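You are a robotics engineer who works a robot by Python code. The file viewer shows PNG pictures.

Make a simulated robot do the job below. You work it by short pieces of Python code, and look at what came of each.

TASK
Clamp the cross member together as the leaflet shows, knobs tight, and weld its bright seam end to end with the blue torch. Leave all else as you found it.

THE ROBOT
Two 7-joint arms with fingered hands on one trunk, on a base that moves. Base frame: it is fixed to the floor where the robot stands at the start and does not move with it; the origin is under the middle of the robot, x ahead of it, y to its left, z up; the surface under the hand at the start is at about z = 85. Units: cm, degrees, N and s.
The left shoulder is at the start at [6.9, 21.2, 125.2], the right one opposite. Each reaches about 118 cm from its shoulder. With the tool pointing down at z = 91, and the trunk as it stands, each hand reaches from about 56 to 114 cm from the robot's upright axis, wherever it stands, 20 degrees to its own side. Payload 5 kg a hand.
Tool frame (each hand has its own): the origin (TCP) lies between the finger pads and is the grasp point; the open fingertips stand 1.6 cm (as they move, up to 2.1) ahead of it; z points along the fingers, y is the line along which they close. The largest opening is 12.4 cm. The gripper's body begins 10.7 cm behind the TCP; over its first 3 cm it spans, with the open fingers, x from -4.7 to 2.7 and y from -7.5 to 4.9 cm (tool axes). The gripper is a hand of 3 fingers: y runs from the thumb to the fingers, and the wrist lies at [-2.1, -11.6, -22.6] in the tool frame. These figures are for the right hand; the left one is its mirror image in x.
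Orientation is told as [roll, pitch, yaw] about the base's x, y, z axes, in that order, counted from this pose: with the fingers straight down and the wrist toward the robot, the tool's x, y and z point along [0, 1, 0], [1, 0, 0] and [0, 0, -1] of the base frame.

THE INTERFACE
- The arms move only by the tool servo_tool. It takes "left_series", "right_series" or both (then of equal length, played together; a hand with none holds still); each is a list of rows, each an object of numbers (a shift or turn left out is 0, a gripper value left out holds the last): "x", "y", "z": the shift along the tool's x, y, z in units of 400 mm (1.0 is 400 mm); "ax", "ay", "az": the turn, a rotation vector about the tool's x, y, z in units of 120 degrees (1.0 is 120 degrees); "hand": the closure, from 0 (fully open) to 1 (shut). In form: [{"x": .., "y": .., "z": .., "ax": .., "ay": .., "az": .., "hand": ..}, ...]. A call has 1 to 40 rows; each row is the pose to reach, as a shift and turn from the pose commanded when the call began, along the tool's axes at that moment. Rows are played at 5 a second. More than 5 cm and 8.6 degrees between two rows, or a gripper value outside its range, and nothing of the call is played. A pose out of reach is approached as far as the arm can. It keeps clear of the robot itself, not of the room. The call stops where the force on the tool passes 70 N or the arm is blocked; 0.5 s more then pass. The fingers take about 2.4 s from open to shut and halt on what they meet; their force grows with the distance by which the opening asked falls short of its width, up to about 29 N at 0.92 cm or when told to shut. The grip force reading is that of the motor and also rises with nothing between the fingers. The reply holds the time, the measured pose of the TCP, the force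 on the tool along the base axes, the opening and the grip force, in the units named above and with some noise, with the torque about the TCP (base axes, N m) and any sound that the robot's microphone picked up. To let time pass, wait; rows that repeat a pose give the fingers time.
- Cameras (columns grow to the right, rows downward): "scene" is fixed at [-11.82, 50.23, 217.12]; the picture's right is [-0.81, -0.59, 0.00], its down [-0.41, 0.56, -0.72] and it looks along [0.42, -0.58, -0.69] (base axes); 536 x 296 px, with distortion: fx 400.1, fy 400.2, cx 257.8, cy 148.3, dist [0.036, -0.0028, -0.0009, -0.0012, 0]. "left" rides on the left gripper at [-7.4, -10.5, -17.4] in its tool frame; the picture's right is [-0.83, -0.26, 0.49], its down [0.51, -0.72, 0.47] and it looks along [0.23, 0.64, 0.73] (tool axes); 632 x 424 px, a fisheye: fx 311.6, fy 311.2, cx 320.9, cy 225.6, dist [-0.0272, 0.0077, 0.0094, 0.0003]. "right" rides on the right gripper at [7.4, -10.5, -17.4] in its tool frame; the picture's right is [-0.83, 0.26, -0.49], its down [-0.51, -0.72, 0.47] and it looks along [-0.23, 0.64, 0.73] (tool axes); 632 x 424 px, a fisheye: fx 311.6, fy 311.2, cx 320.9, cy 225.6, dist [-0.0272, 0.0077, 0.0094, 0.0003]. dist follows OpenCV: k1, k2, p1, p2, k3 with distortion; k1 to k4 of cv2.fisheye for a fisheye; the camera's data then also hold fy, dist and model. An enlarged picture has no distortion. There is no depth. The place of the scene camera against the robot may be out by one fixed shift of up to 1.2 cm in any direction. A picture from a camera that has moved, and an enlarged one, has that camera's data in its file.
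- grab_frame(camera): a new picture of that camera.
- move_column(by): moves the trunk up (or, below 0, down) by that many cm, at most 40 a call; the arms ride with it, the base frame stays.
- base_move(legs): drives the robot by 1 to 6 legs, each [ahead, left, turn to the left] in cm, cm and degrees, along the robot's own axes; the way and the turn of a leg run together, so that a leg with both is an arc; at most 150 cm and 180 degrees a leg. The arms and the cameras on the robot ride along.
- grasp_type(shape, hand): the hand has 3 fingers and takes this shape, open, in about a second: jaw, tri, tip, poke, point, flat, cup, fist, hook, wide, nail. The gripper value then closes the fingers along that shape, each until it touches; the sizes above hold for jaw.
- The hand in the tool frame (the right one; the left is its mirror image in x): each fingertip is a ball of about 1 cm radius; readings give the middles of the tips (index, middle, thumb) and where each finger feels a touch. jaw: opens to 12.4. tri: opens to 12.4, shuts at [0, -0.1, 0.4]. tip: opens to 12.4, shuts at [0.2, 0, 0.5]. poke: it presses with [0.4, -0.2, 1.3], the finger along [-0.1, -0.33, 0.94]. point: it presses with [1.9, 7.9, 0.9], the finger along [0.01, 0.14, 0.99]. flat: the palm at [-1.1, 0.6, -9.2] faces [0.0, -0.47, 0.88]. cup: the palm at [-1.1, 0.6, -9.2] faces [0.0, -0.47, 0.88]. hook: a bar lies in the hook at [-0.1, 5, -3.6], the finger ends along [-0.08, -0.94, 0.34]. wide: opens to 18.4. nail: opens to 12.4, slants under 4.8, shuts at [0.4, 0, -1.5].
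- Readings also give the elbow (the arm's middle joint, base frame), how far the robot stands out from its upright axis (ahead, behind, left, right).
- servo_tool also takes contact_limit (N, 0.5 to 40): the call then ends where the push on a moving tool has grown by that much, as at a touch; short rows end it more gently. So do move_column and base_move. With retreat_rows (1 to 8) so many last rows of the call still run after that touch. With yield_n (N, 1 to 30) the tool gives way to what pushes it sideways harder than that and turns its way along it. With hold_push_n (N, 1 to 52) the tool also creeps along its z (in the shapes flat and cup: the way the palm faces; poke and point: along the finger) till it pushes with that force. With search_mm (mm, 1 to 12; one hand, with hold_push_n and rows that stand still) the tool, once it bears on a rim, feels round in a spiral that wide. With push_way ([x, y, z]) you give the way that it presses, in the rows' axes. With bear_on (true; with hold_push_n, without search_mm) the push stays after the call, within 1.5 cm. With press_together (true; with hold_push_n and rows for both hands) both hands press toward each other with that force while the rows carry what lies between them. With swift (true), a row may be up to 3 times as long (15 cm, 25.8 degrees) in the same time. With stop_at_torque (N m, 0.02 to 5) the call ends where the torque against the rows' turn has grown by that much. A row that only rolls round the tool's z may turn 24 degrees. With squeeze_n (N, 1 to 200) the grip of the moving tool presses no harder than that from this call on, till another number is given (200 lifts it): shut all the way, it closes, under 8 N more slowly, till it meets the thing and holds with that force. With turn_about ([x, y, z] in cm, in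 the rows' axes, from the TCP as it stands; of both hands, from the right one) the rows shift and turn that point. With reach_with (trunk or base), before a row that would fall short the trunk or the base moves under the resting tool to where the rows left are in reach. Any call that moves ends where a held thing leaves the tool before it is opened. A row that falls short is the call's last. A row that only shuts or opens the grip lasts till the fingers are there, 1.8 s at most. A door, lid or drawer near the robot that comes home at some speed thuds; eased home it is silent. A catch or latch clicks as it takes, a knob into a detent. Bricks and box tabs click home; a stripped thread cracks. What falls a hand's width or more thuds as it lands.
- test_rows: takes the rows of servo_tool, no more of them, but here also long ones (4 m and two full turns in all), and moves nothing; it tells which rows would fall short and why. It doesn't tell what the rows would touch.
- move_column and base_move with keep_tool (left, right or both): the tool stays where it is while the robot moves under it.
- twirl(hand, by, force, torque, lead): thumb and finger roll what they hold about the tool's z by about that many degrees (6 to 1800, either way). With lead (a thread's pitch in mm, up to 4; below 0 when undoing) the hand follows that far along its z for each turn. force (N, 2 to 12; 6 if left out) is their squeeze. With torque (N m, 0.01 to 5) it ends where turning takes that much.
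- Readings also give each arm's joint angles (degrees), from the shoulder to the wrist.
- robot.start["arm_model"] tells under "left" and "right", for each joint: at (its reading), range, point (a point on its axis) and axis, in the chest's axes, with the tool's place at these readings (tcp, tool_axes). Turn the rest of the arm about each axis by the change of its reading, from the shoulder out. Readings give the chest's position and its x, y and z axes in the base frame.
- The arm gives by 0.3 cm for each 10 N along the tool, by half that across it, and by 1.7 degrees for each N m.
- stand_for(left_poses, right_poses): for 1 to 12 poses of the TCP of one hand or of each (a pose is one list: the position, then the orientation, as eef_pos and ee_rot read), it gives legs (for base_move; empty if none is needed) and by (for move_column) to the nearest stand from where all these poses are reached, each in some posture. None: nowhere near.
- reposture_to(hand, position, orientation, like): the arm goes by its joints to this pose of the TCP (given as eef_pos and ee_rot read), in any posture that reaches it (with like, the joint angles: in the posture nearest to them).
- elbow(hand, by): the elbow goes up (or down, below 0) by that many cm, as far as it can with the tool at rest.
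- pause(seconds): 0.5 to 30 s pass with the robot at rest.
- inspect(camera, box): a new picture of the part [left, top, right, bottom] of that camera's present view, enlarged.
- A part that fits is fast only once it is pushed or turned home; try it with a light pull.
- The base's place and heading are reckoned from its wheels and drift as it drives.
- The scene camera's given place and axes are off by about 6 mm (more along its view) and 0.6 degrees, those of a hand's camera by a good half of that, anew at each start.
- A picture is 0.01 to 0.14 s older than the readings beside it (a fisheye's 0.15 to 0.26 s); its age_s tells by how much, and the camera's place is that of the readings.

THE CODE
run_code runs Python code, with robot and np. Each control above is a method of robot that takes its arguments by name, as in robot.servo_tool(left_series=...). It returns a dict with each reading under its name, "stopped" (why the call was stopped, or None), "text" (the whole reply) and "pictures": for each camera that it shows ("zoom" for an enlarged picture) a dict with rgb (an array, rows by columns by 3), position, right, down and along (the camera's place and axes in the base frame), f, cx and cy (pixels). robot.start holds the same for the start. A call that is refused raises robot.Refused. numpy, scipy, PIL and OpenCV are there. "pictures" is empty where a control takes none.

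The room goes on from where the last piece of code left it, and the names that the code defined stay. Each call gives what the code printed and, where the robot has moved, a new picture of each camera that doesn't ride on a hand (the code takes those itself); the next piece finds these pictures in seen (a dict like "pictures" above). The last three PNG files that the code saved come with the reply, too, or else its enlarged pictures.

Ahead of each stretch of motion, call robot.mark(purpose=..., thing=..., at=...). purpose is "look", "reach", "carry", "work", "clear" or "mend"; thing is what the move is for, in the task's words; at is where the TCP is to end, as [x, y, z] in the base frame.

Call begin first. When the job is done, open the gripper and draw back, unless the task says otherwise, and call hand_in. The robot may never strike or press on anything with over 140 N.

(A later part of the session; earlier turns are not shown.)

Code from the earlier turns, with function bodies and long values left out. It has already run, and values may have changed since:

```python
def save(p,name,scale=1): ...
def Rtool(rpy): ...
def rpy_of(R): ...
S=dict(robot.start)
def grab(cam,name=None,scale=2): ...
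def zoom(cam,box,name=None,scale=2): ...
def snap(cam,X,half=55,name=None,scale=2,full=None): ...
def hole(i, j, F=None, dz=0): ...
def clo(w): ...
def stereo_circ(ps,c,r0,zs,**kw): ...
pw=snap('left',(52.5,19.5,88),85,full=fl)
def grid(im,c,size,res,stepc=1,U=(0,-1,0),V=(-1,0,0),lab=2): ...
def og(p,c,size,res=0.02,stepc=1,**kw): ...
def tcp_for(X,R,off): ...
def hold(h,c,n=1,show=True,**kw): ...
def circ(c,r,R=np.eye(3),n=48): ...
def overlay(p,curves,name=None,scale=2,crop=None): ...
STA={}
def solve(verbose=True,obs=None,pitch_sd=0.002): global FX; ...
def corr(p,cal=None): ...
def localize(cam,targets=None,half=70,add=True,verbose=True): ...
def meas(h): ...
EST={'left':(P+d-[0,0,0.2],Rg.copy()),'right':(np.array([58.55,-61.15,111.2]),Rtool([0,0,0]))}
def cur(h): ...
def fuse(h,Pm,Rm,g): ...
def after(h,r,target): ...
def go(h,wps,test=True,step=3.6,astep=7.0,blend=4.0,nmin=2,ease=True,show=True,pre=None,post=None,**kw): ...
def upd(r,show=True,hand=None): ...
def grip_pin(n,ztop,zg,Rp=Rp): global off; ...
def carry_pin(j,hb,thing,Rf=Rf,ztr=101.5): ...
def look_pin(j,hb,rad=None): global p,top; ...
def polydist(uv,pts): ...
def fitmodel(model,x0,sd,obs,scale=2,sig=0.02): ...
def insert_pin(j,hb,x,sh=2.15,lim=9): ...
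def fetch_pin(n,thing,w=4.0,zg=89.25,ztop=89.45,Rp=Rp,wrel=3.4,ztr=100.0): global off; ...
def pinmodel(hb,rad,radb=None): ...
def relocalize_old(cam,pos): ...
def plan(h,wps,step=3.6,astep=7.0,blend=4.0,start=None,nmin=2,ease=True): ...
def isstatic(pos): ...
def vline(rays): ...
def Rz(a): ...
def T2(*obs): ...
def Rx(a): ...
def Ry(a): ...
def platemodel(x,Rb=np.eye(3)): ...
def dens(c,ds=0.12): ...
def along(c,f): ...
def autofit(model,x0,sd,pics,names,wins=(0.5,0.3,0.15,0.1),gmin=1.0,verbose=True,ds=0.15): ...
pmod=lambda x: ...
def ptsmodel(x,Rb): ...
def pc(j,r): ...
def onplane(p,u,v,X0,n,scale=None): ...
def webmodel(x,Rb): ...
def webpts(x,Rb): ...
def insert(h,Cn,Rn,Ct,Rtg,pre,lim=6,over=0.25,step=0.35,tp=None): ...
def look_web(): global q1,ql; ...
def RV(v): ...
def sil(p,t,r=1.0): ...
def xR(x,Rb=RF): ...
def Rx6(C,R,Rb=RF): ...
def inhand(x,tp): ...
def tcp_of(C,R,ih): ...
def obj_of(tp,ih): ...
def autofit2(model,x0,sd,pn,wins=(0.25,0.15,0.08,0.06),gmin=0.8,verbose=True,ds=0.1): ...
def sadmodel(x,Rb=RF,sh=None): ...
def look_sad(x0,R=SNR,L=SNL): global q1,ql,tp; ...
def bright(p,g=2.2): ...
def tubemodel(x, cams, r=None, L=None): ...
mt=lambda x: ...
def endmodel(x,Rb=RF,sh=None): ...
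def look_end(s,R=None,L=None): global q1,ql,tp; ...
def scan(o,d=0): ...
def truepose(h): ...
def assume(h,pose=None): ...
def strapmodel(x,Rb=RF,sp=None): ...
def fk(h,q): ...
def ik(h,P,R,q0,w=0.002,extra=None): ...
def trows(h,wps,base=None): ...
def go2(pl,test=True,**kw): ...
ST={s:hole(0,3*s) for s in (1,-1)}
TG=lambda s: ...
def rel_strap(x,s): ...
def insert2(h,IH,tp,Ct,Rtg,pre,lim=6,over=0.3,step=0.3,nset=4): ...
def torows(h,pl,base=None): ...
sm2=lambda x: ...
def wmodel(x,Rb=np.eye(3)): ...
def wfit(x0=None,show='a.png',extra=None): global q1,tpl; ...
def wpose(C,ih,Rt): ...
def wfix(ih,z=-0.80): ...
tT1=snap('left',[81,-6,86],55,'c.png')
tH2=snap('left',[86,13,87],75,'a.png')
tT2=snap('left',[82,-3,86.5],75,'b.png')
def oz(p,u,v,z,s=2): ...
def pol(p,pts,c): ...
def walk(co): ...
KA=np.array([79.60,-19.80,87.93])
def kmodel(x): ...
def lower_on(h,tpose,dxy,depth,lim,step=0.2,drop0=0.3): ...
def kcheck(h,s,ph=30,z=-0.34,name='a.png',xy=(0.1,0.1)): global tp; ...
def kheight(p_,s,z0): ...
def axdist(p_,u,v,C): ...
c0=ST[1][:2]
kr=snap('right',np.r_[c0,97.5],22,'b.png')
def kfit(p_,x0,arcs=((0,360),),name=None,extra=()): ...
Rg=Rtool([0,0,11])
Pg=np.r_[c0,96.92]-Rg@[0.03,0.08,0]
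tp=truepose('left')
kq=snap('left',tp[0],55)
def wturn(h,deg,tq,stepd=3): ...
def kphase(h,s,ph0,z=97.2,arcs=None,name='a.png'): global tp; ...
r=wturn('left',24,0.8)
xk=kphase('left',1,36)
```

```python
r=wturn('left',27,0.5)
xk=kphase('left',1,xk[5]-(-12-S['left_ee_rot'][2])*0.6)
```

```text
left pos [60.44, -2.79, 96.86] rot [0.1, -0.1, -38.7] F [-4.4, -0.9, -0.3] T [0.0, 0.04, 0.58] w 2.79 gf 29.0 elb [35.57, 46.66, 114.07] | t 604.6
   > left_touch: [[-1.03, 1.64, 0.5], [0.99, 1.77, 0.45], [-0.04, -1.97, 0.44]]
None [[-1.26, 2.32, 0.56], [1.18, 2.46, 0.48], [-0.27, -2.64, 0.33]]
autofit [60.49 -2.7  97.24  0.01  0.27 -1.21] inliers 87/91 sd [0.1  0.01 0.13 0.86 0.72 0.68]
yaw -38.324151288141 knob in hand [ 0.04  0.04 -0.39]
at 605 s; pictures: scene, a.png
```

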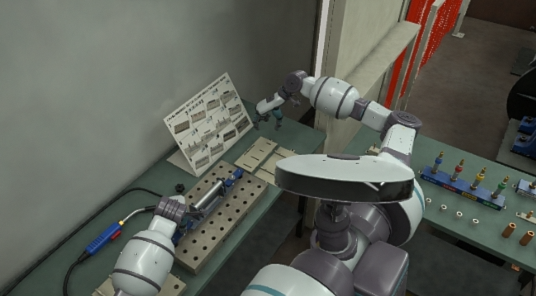

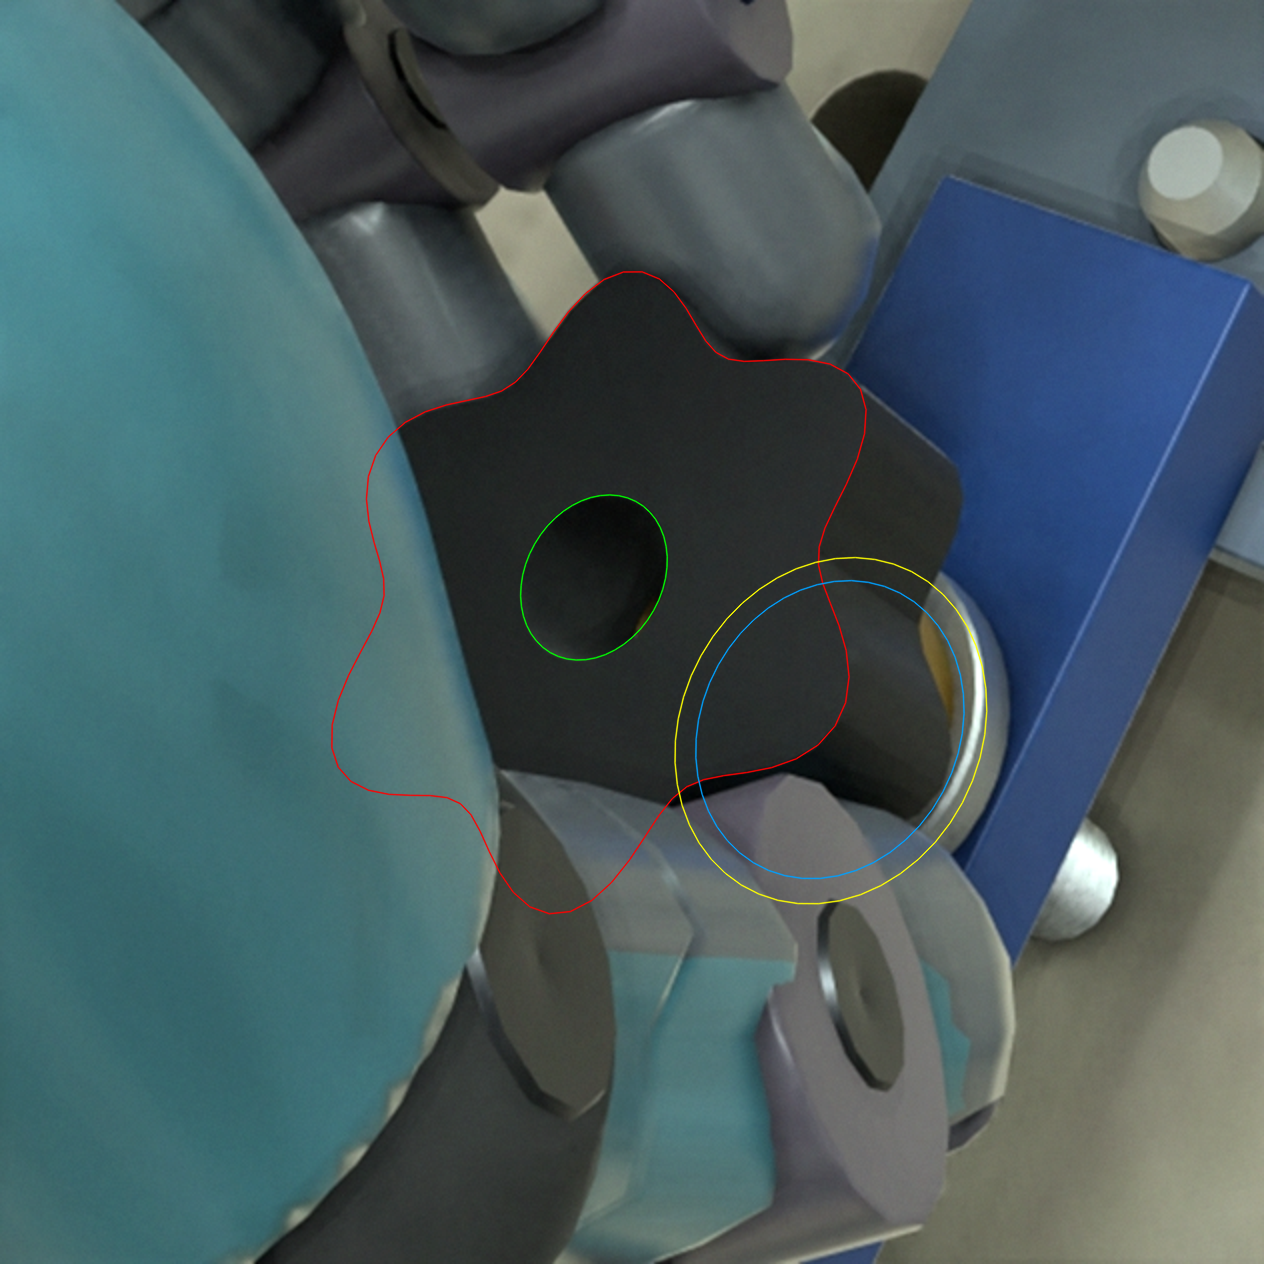

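```python
r=wturn('left',42,0.4,3.5)
xk=kphase('left',1,xk[5]-(-38.7-S['left_ee_rot'][2])*0.92); f=grab('left','b.png')
```

```text
left pos [60.7, -2.67, 97.0] rot [0.4, 0.0, -80.2] F [1.1, 4.6, 0.3] T [0.08, 0.02, 0.74] w 2.74 gf 29.4 elb [37.57, 46.85, 117.4] | t 607.7
   > left_touch: [[-0.93, 1.88, 0.42], [0.9, 1.69, 0.34], [-0.12, -2.01, 0.35]]
None [[-1.19, 2.47, 0.49], [1.36, 2.02, 0.44], [-0.17, -2.7, 0.3]]
autofit [ 60.59  -2.68  97.16   0.2   -0.14 -28.67] inliers 69/84 sd [0.07 0.08 0.14 0.81 0.86 0.99]
yaw -78.52979397808654 knob in hand [-0.39  0.2  -0.16]
at 608 s; pictures: scene, a.png, b.png
```

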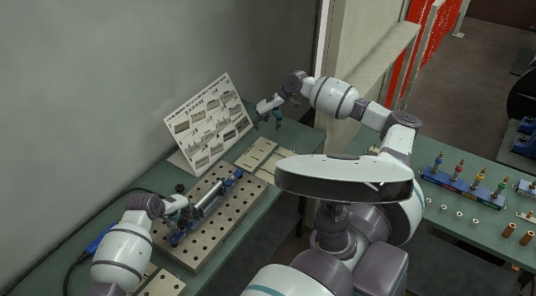

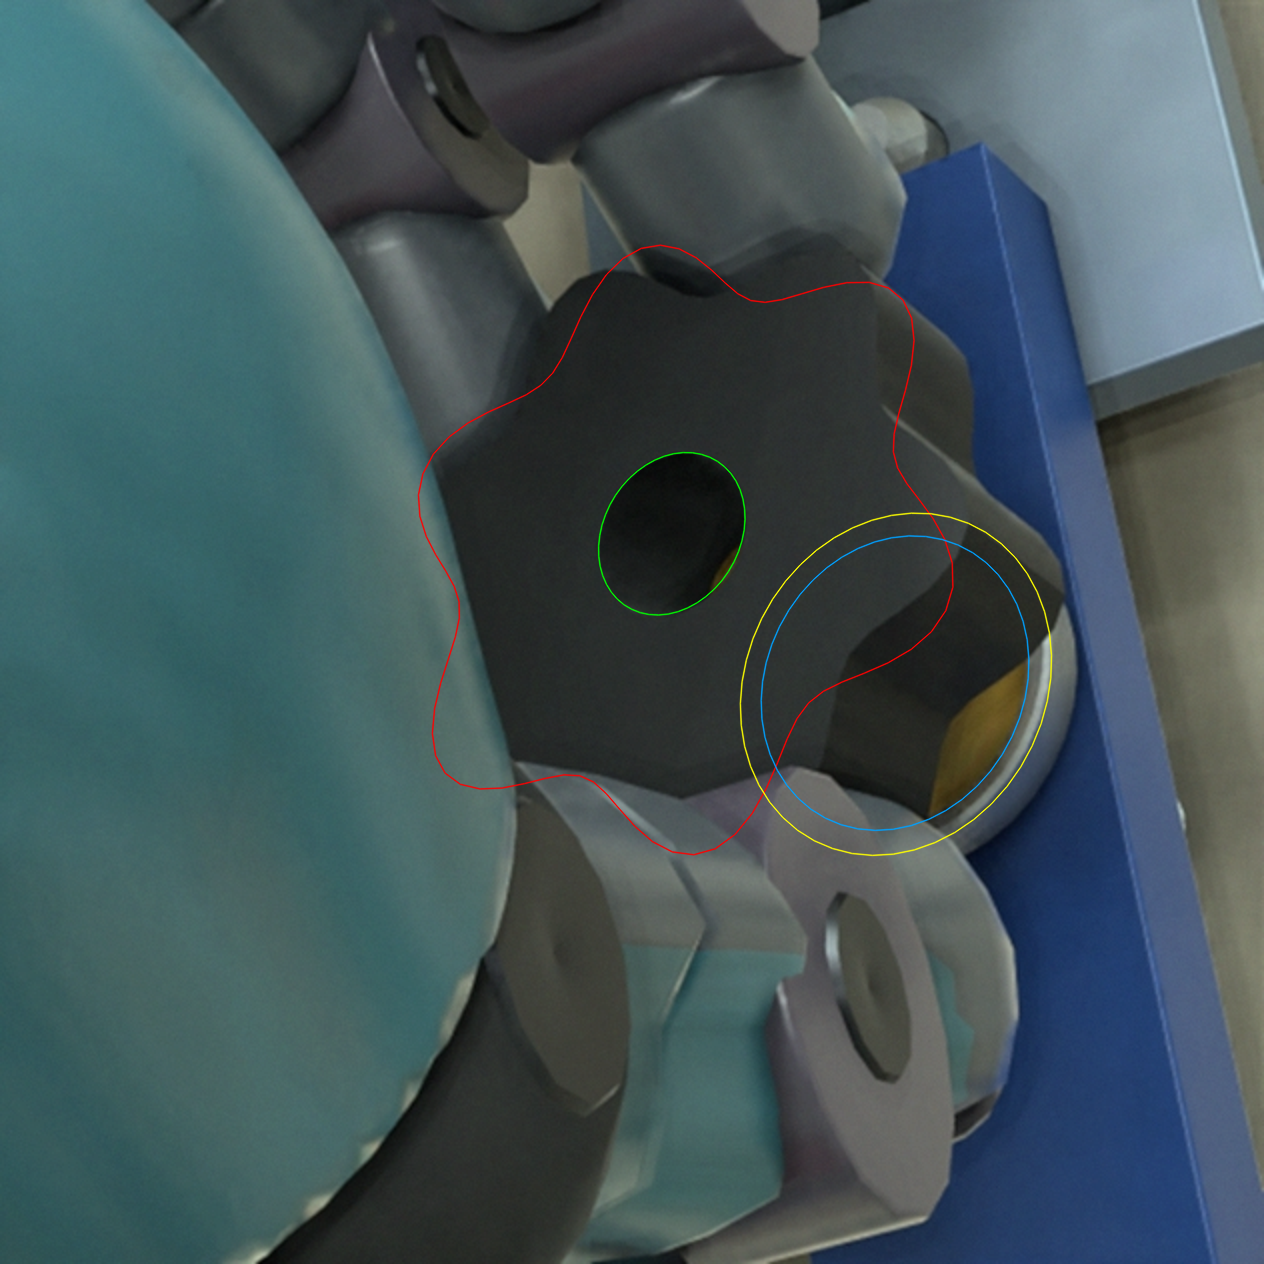

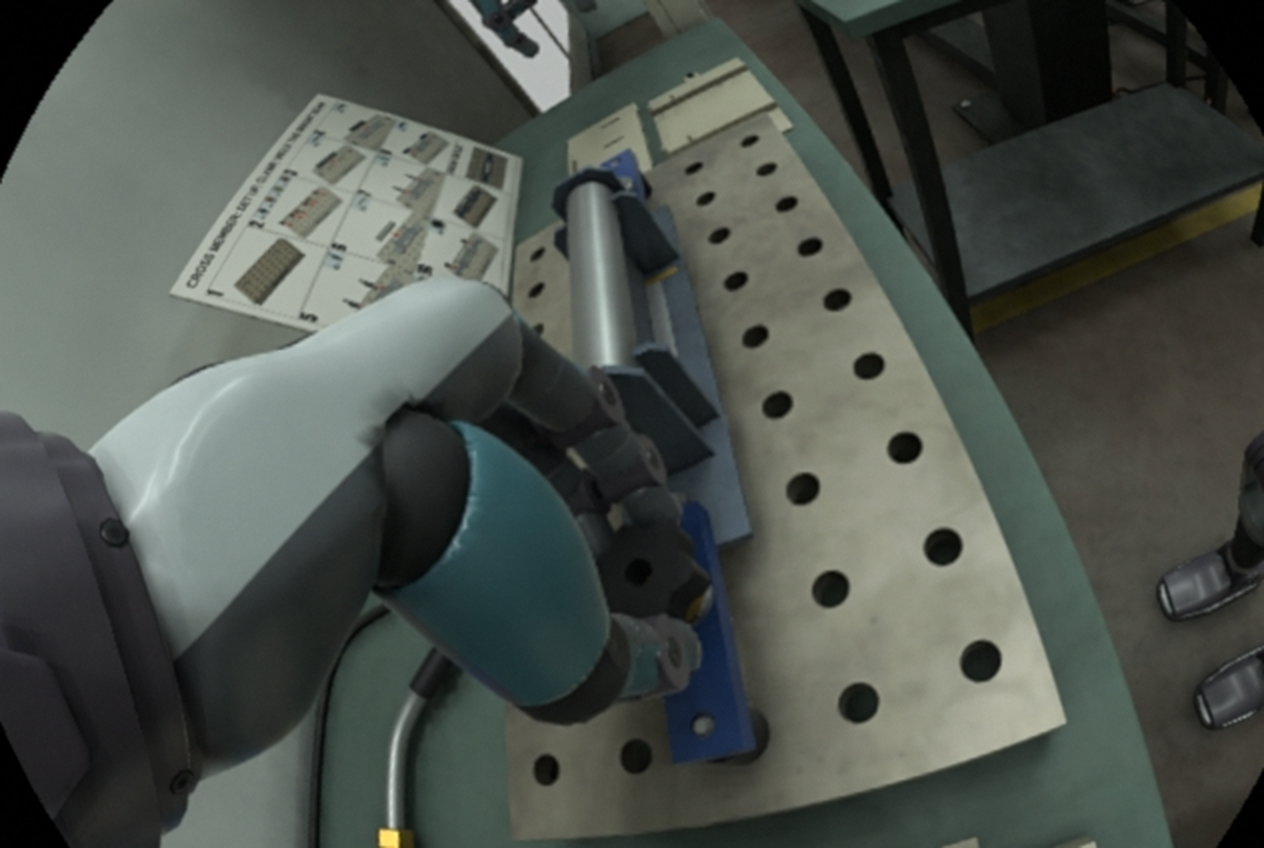

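```python
xk=kphase('left',1,-17)
tR1=snap('right',[85,8,87],45,'a.png'); tR2=zoom('right',[150,0,260,40],'b.png'); tS=zoom('scene',[50,185,250,296],'c.png')
```

```text
autofit [ 60.53  -2.63  97.27   0.05   0.09 -14.38] inliers 77/90 sd [0.07 0.07 0.13 0.79 0.8  0.9 ]
yaw -78.53037150256914 knob in hand [-0.44  0.14 -0.27]
at 608 s; pictures: a.png, b.png, c.png
```

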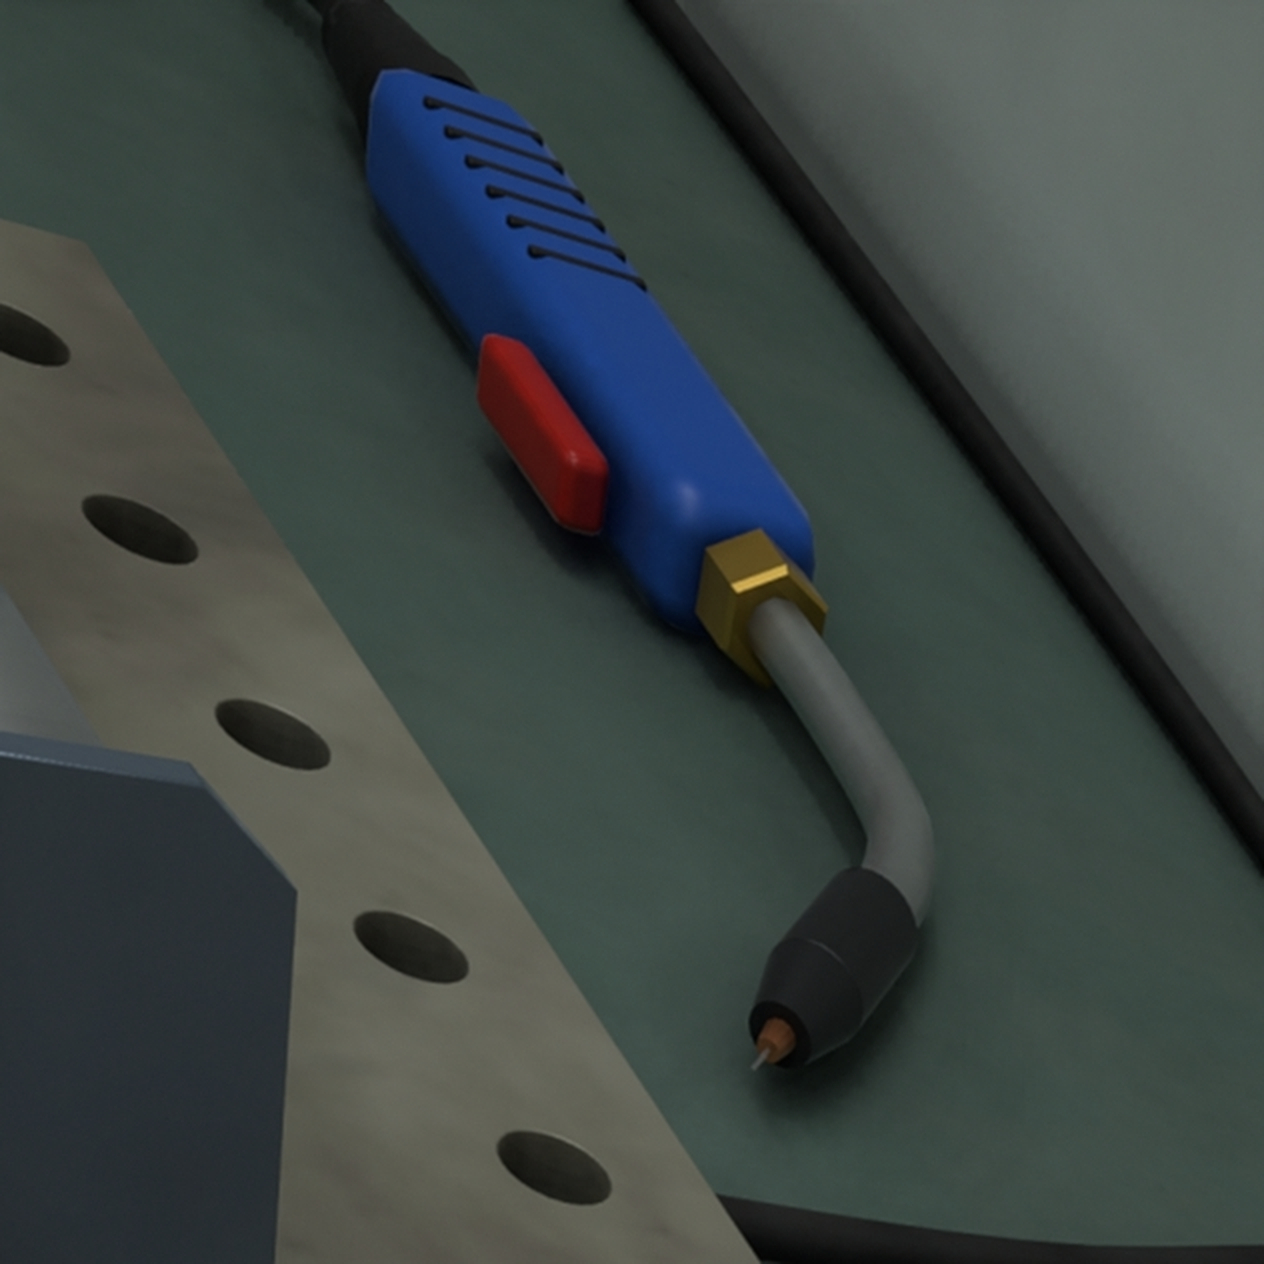

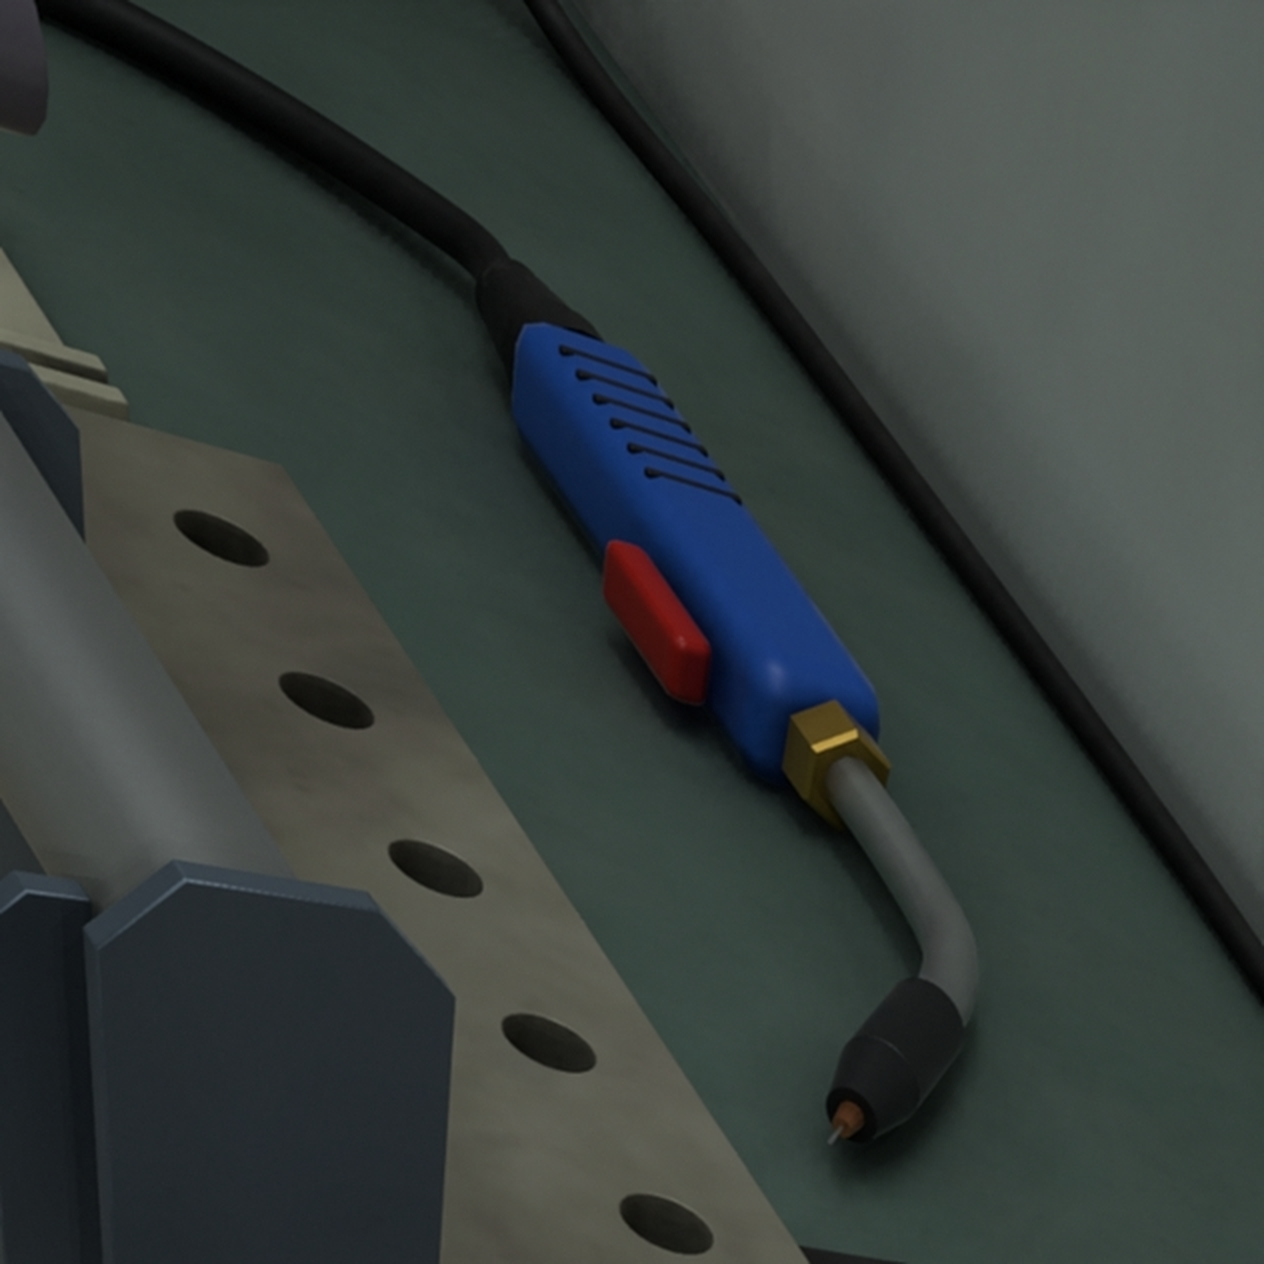

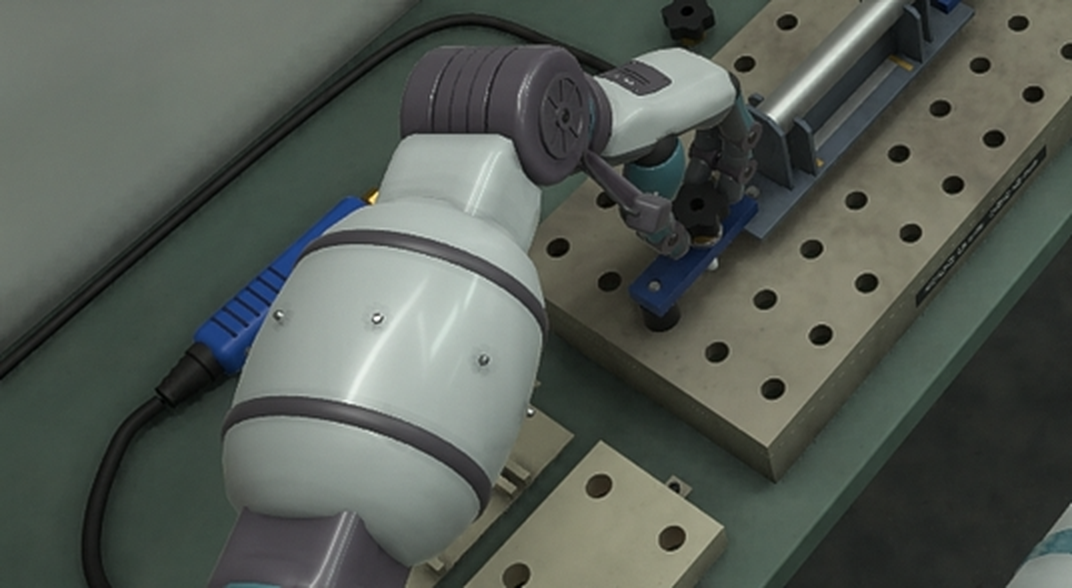

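```python
for nm,a,b in [('rib -x',(tH2,495,773),(tR1,533,251)),('rib +x',(tH2,460,668),(tR1,643,286)),('nut rear -x',(tH2,1033,463),(tR1,706,549)),('nut front -x',(tH2,1113,410),(tR1,733,584)),('nut front +x',(tH2,1060,333),(tR1,786,568)),('nut rear +x',(tH2,983,386),(tR1,760,529)),
   ('trig front',(tH2,930,637),(tR1,573,458)),('trig rear',(tH2,695,797),(tR1,490,342)),('wire',(tT2,1013,616),(tR1,754,1069)),('cu',(tT2,937,629),(tT1,853,629)),('noz',(tT2,879,638),(tT1,800,622)),('noz rear',(tT2,470,701),(tT1,385,573)),('noz mid',(tT2,722,662),(tT1,640,604))]:
    print(nm,*T2(a,b))
for nm,(u,v,z) in dict(rib6a=(429,102,88.05),rib6b=(540,138,88.05),rear=(440,78,88),boot=(350,15,86.5)).items(): print(nm,oz(tR1,u,v,z))
for u,v in [(430,400),(190,600)]: pass
print([oz(tH2,u,v,86.5) for u,v in [(1115,400),(1264,297)]],[oz(tT2,u,v,86.5) for u,v in [(0,910),(150,808),(280,745),(450,707)]])
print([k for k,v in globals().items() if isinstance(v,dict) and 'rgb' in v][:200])
```

```text
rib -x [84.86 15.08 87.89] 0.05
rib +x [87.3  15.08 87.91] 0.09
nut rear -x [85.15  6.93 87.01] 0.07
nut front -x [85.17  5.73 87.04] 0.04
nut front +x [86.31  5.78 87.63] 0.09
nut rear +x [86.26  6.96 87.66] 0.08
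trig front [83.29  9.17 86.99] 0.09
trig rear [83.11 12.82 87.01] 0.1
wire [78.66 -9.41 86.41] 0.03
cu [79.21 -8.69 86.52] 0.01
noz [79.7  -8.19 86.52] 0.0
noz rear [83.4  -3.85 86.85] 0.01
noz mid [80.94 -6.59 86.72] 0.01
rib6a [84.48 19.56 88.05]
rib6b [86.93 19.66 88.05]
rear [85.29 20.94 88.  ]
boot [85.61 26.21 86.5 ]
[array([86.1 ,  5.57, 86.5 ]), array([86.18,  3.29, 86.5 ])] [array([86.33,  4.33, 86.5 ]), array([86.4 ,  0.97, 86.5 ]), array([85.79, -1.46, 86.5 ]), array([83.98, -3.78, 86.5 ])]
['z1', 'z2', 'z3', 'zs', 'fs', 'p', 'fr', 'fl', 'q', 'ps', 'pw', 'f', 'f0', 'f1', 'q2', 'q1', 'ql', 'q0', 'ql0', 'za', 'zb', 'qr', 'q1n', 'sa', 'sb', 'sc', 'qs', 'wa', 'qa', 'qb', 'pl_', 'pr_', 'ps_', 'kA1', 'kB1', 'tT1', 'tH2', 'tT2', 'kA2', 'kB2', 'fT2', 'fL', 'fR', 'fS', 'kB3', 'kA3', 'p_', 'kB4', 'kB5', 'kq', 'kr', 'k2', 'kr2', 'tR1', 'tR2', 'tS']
at 608 s; pictures: none, as the robot has not moved
```

```python
for k in ['pw','fl','fr','f0','f1','za','zb','sa','sb','sc','wa','qa','qb','ps','zs','fs','p']:
    v=globals()[k]; print(k,v.get('cam'),v['rgb'].shape,np.round(v['position'],1),np.round(v['along'],2),round(v['f']))
save(pw,'a.png',2)
print(robot.start.keys(), robot.start['pictures'].keys())
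save(robot.start['pictures']['left'],'b.png',2); save(robot.start['pictures']['right'],'c.png',2)
```

```text
pw left (632, 632, 3) [ 41.1  19.5 118.1] [ 0.68  0.12 -0.72] 863
fl left (424, 632, 3) [ 50.1  20.  120.3] [ 0.66 -0.17 -0.73] 312
fr right (424, 632, 3) [ 49.2 -10.  114.1] [ 0.68 -0.22 -0.7 ] 312
f0 right (424, 632, 3) [ 69.8 -63.7 109.6] [-0.26 -0.63 -0.73] 312
f1 right (424, 632, 3) [ 69.8 -63.6 109.6] [-0.26 -0.63 -0.73] 312
za right (632, 632, 3) [ 49.4  -1.8 115.7] [ 0.67 -0.23 -0.71] 2358
zb right (632, 632, 3) [ 49.9 -18.3 116.4] [ 0.66 -0.23 -0.72] 2358
sa left (632, 632, 3) [ 50.   20.1 120.5] [ 0.66 -0.18 -0.73] 746
sb right (632, 632, 3) [ 49.4  -1.8 115.7] [ 0.67 -0.23 -0.71] 308
sc scene (294, 536, 3) [-11.8  49.4 217.2] [ 0.42 -0.58 -0.7 ] 2419
wa left (632, 632, 3) [ 71.2   6.4 110.8] [-0.66 -0.25 -0.71] 533
qa left (632, 632, 3) [ 51.2   9.8 118.8] [ 0.55 -0.45 -0.7 ] 642
qb left (632, 632, 3) [ 51.2   9.8 118.8] [ 0.55 -0.45 -0.7 ] 1538
ps scene (294, 536, 3) [-11.8  49.4 217.2] [ 0.42 -0.58 -0.7 ] 2384
zs None (294, 536, 3) [-11.8  50.2 217.1] [ 0.42 -0.58 -0.69] 942
fs scene (296, 536, 3) [-11.8  49.3 217.2] [ 0.42 -0.58 -0.7 ] 400
p left (632, 632, 3) [ 50.   20.1 120.5] [ 0.66 -0.18 -0.73] 746
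dict_keys(['stopped', 'text', 'clock', 'left_eef_pos', 'left_ee_rot', 'left_wrist_force', 'left_ft_torque', 'left_gripper_width', 'left_grasp_force', 'left_shape', 'left_fingertips', 'left_joint angles', 'left_elbow', 'right_eef_pos', 'right_ee_rot', 'right_wrist_force', 'right_ft_torque', 'right_gripper_width', 'right_grasp_force', 'right_shape', 'right_fingertips', 'right_joint angles', 'right_elbow', 'trunk travel left (down, up)', 'robot x, y, heading', 'stands out', 'chest position', 'chest axes', 'pictures', 'arm_model']) dict_keys(['scene', 'right', 'left'])
at 608 s; pictures: a.png, b.png, c.png
```

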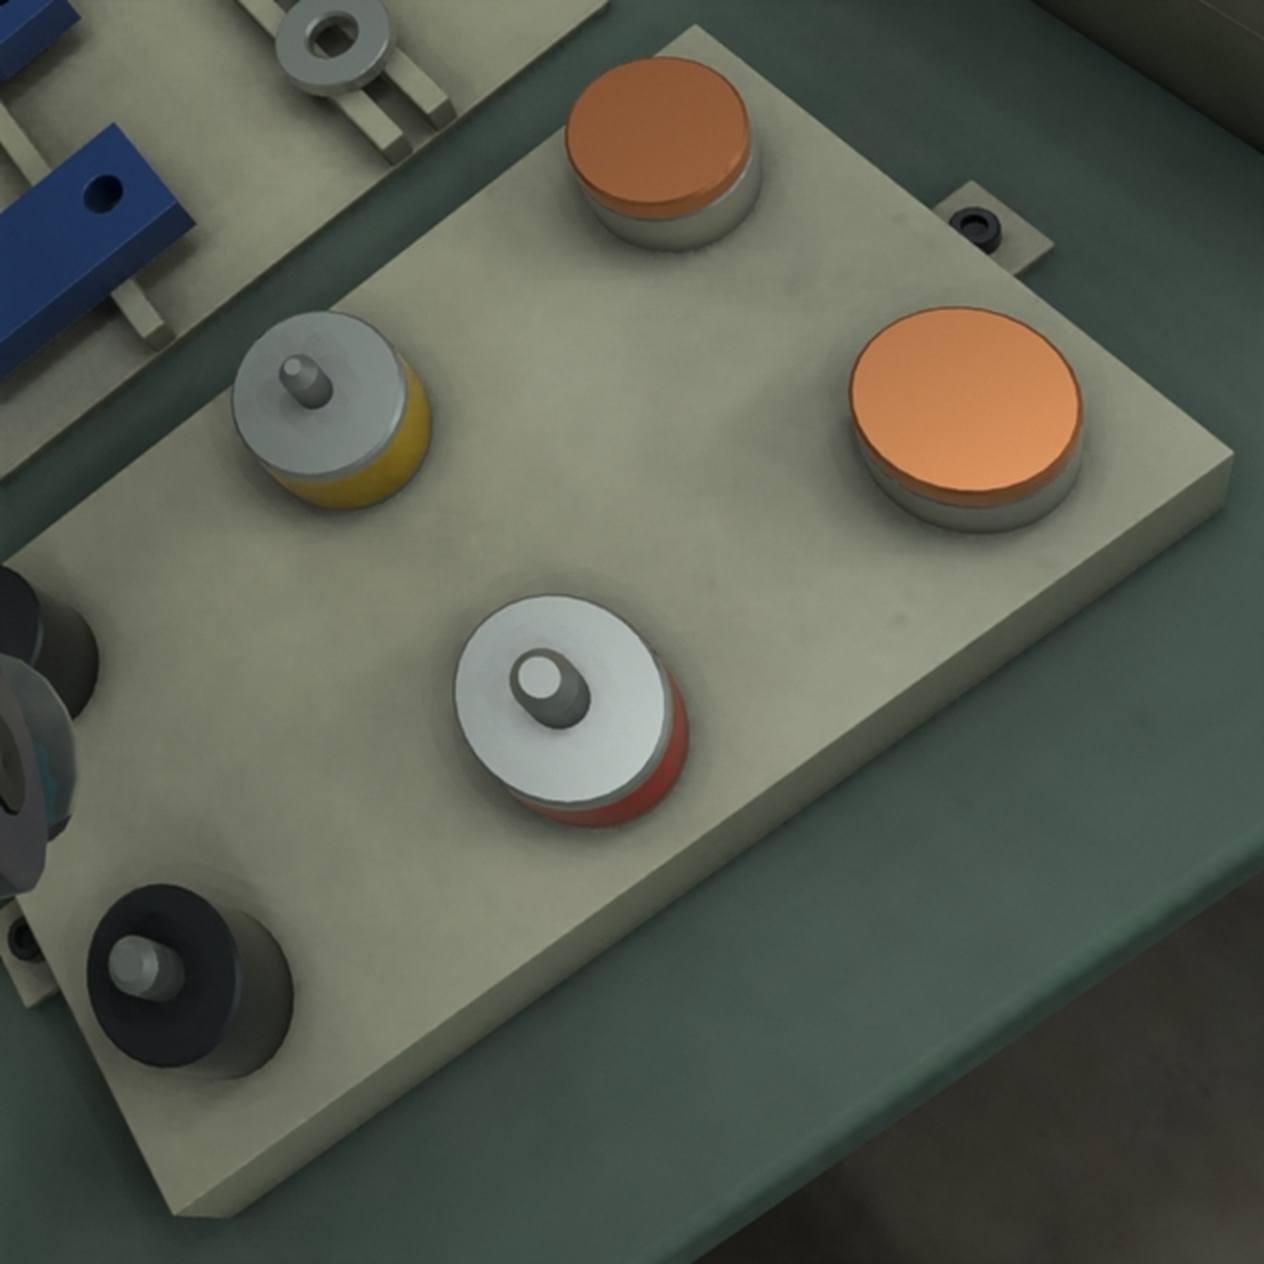

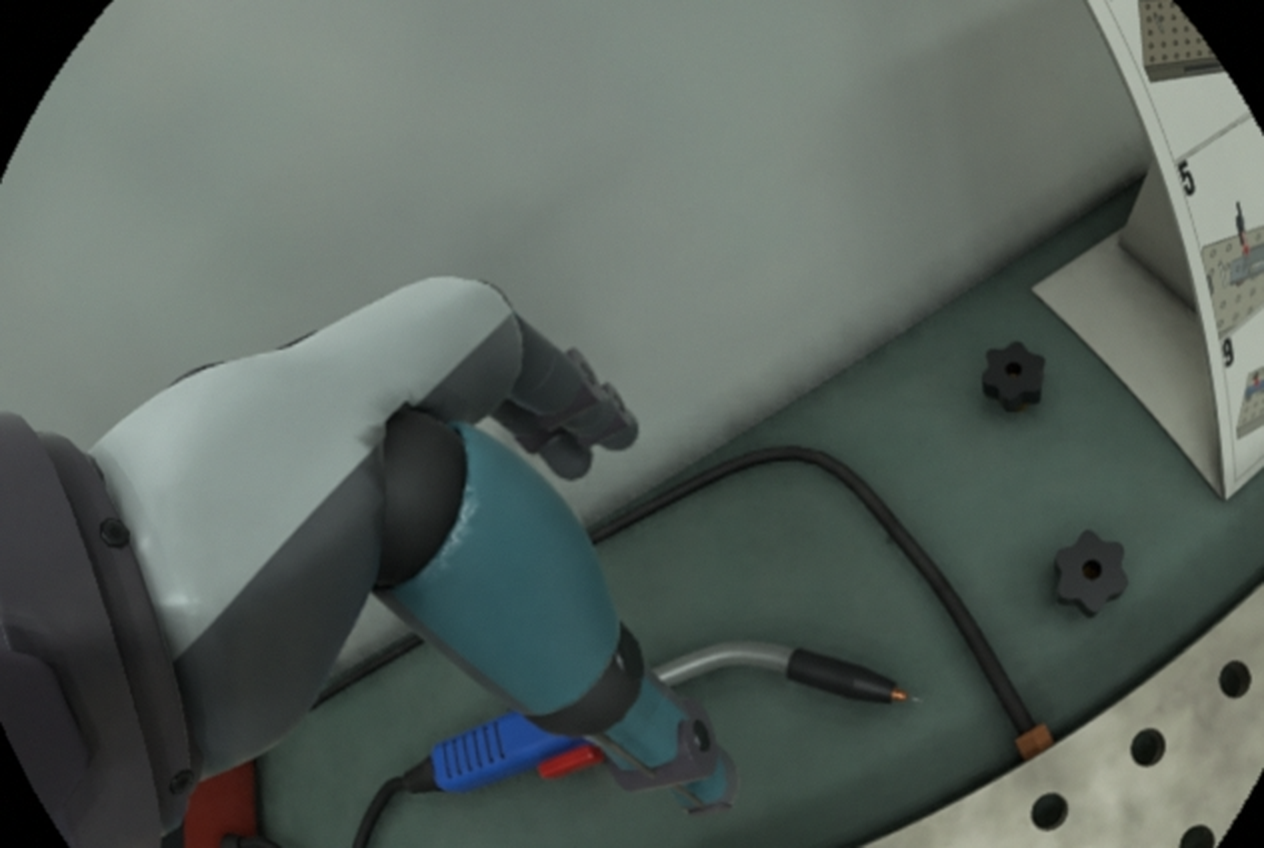

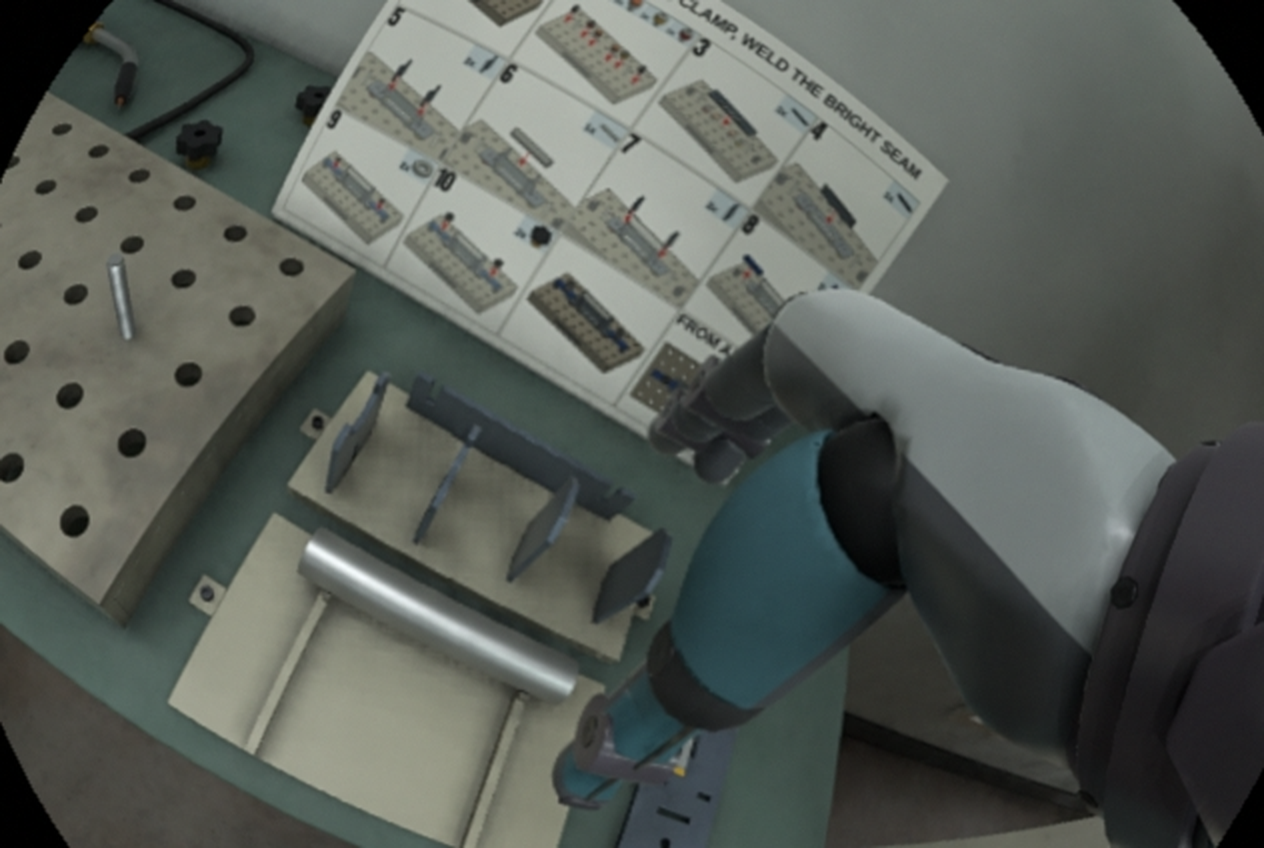

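```python
EST['left']=tp; P,R=cur('left')
robot.mark(purpose='clear',thing='left knob',at=[58,16,108])
r=go('left',[(P+[0,0.2,5.5],None)],pre=[clo(4.4)]*3,step=2.0,ease=1); print(r['stopped'])
EST['right']=truepose('right'); print(cur('right')[0])
robot.mark(purpose='reach',thing='near knob',at=[79.6,-19.8,87.65])
r=go2({'left':plan('left',[((58,16,108),(0,0,-35),clo(6))]),'right':plan('right',[((69,-42,106),(0,0,45)),((78,-22.5,102),(0,0,60)),((79.6,-19.8,94),(0,0,62),clo(5.2))],step=3.2)})
print(localize('right',targets=[hole(2,0),hole(2,1),hole(2,2),hole(1,1),hole(1,2),hole(2,-1)],half=50,add=False))
fR=grab('right','a.png'); wz=snap('right',[87,53,95],40,'b.png')
```

```text
left pos [60.59, -2.58, 102.46] rot [-0.1, -0.1, -81.7] F [0.4, -0.6, 0.3] T [0.01, -0.02, -0.01] w 4.41 gf 0.0 elb [38.55, 47.09, 119.51] | t 611.5
None
[ 62.13 -58.99 101.87]
left pos [58.54, 15.85, 107.89] rot [-0.2, -0.1, -37.5] F [-1.1, -0.3, 0.4] T [-0.01, 0.0, 0.01] w 5.86 gf 0.0 elb [25.88, 60.92, 125.06] | t 615.8
right pos [79.47, -19.92, 94.02] rot [0.0, 0.3, 62.2] F [-0.4, 0.3, -0.4] T [-0.03, 0.0, 0.04] w 5.33 gf 0.1 elb [34.31, -44.49, 110.35] | t 615.8
localized right 11 holes; dev [ 0.   -0.02  0.03 -0.06  0.03 -0.1 ] err 0.003
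[ 0.   -0.02  0.03 -0.06  0.03 -0.1 ]
at 616 s; pictures: scene, a.png, b.png
```

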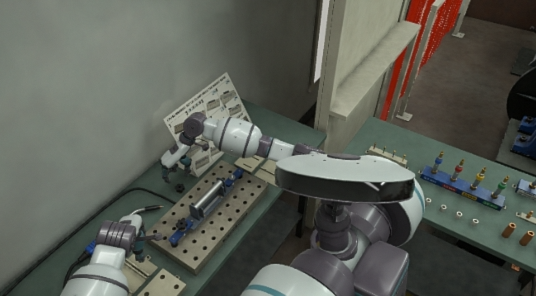

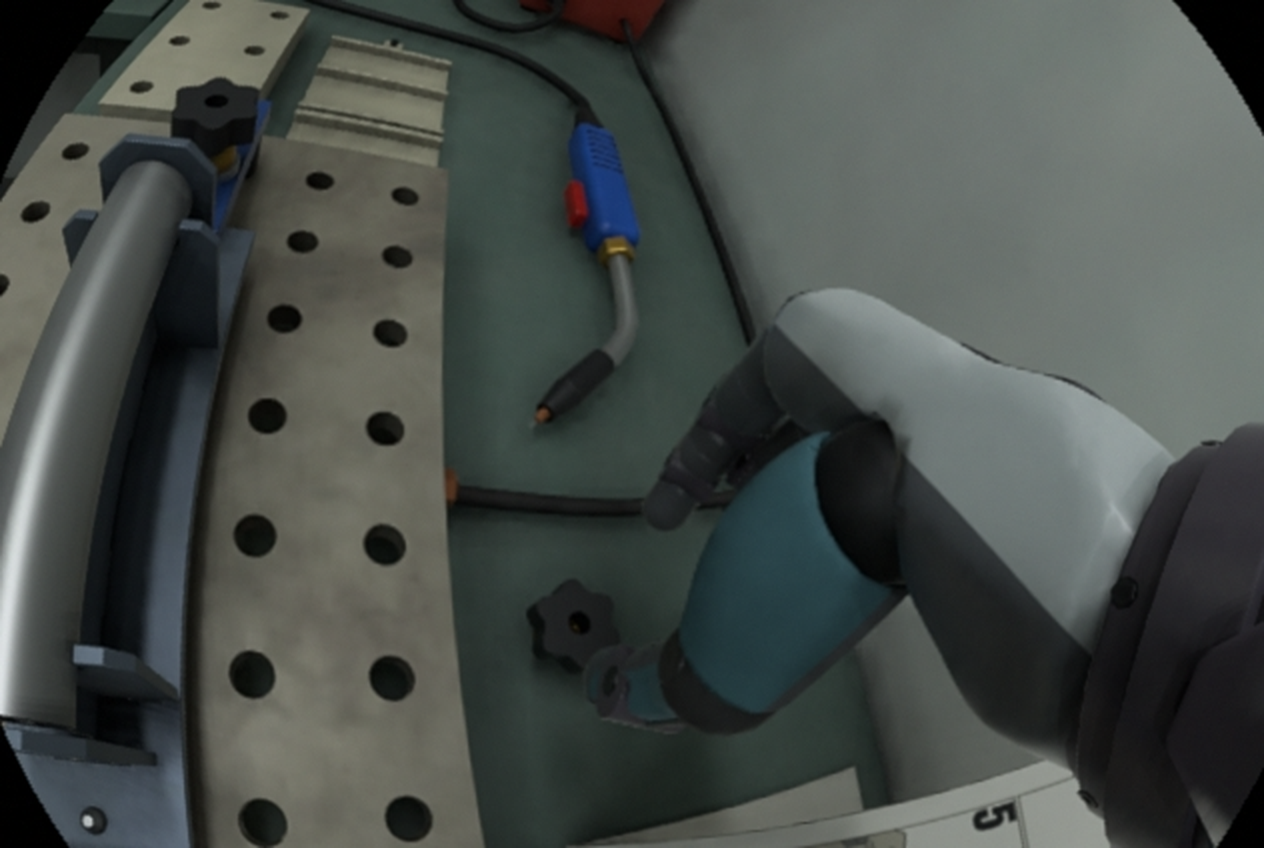

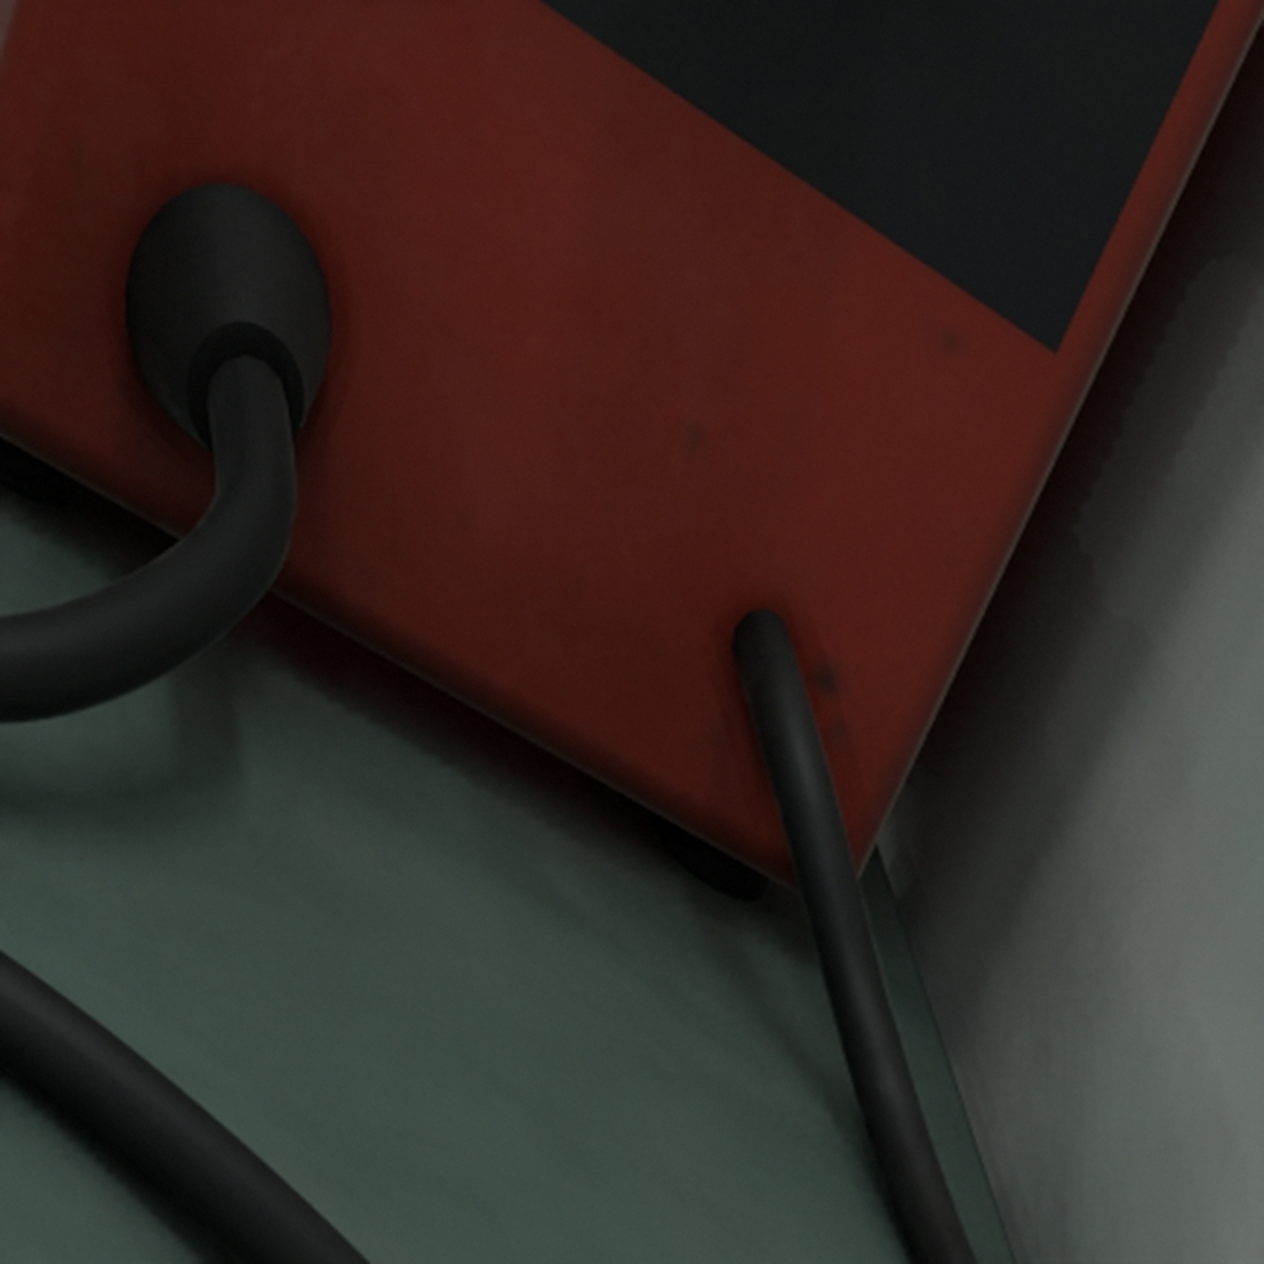

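```python
wz1=zoom('right',[230,0,370,14],'a.png'); wz2=zoom('right',[60,0,340,14],'b.png')
kq=snap('right',KA,30); xk=kfit(kq,np.r_[KA,0,0,32],[(0,200)],'c.png'); tp=truepose('right'); print(tp[0],rpy_of(tp[1]))
```

```text
autofit [ 79.56 -19.83  88.05  -0.02  -0.02  33.03] inliers 129/131 sd [0.06 0.04 0.13 0.73 0.67 0.41]
[ 79.46 -19.82  94.11] [ 0.03  0.24 62.3 ]
at 616 s; pictures: a.png, b.png, c.png
```

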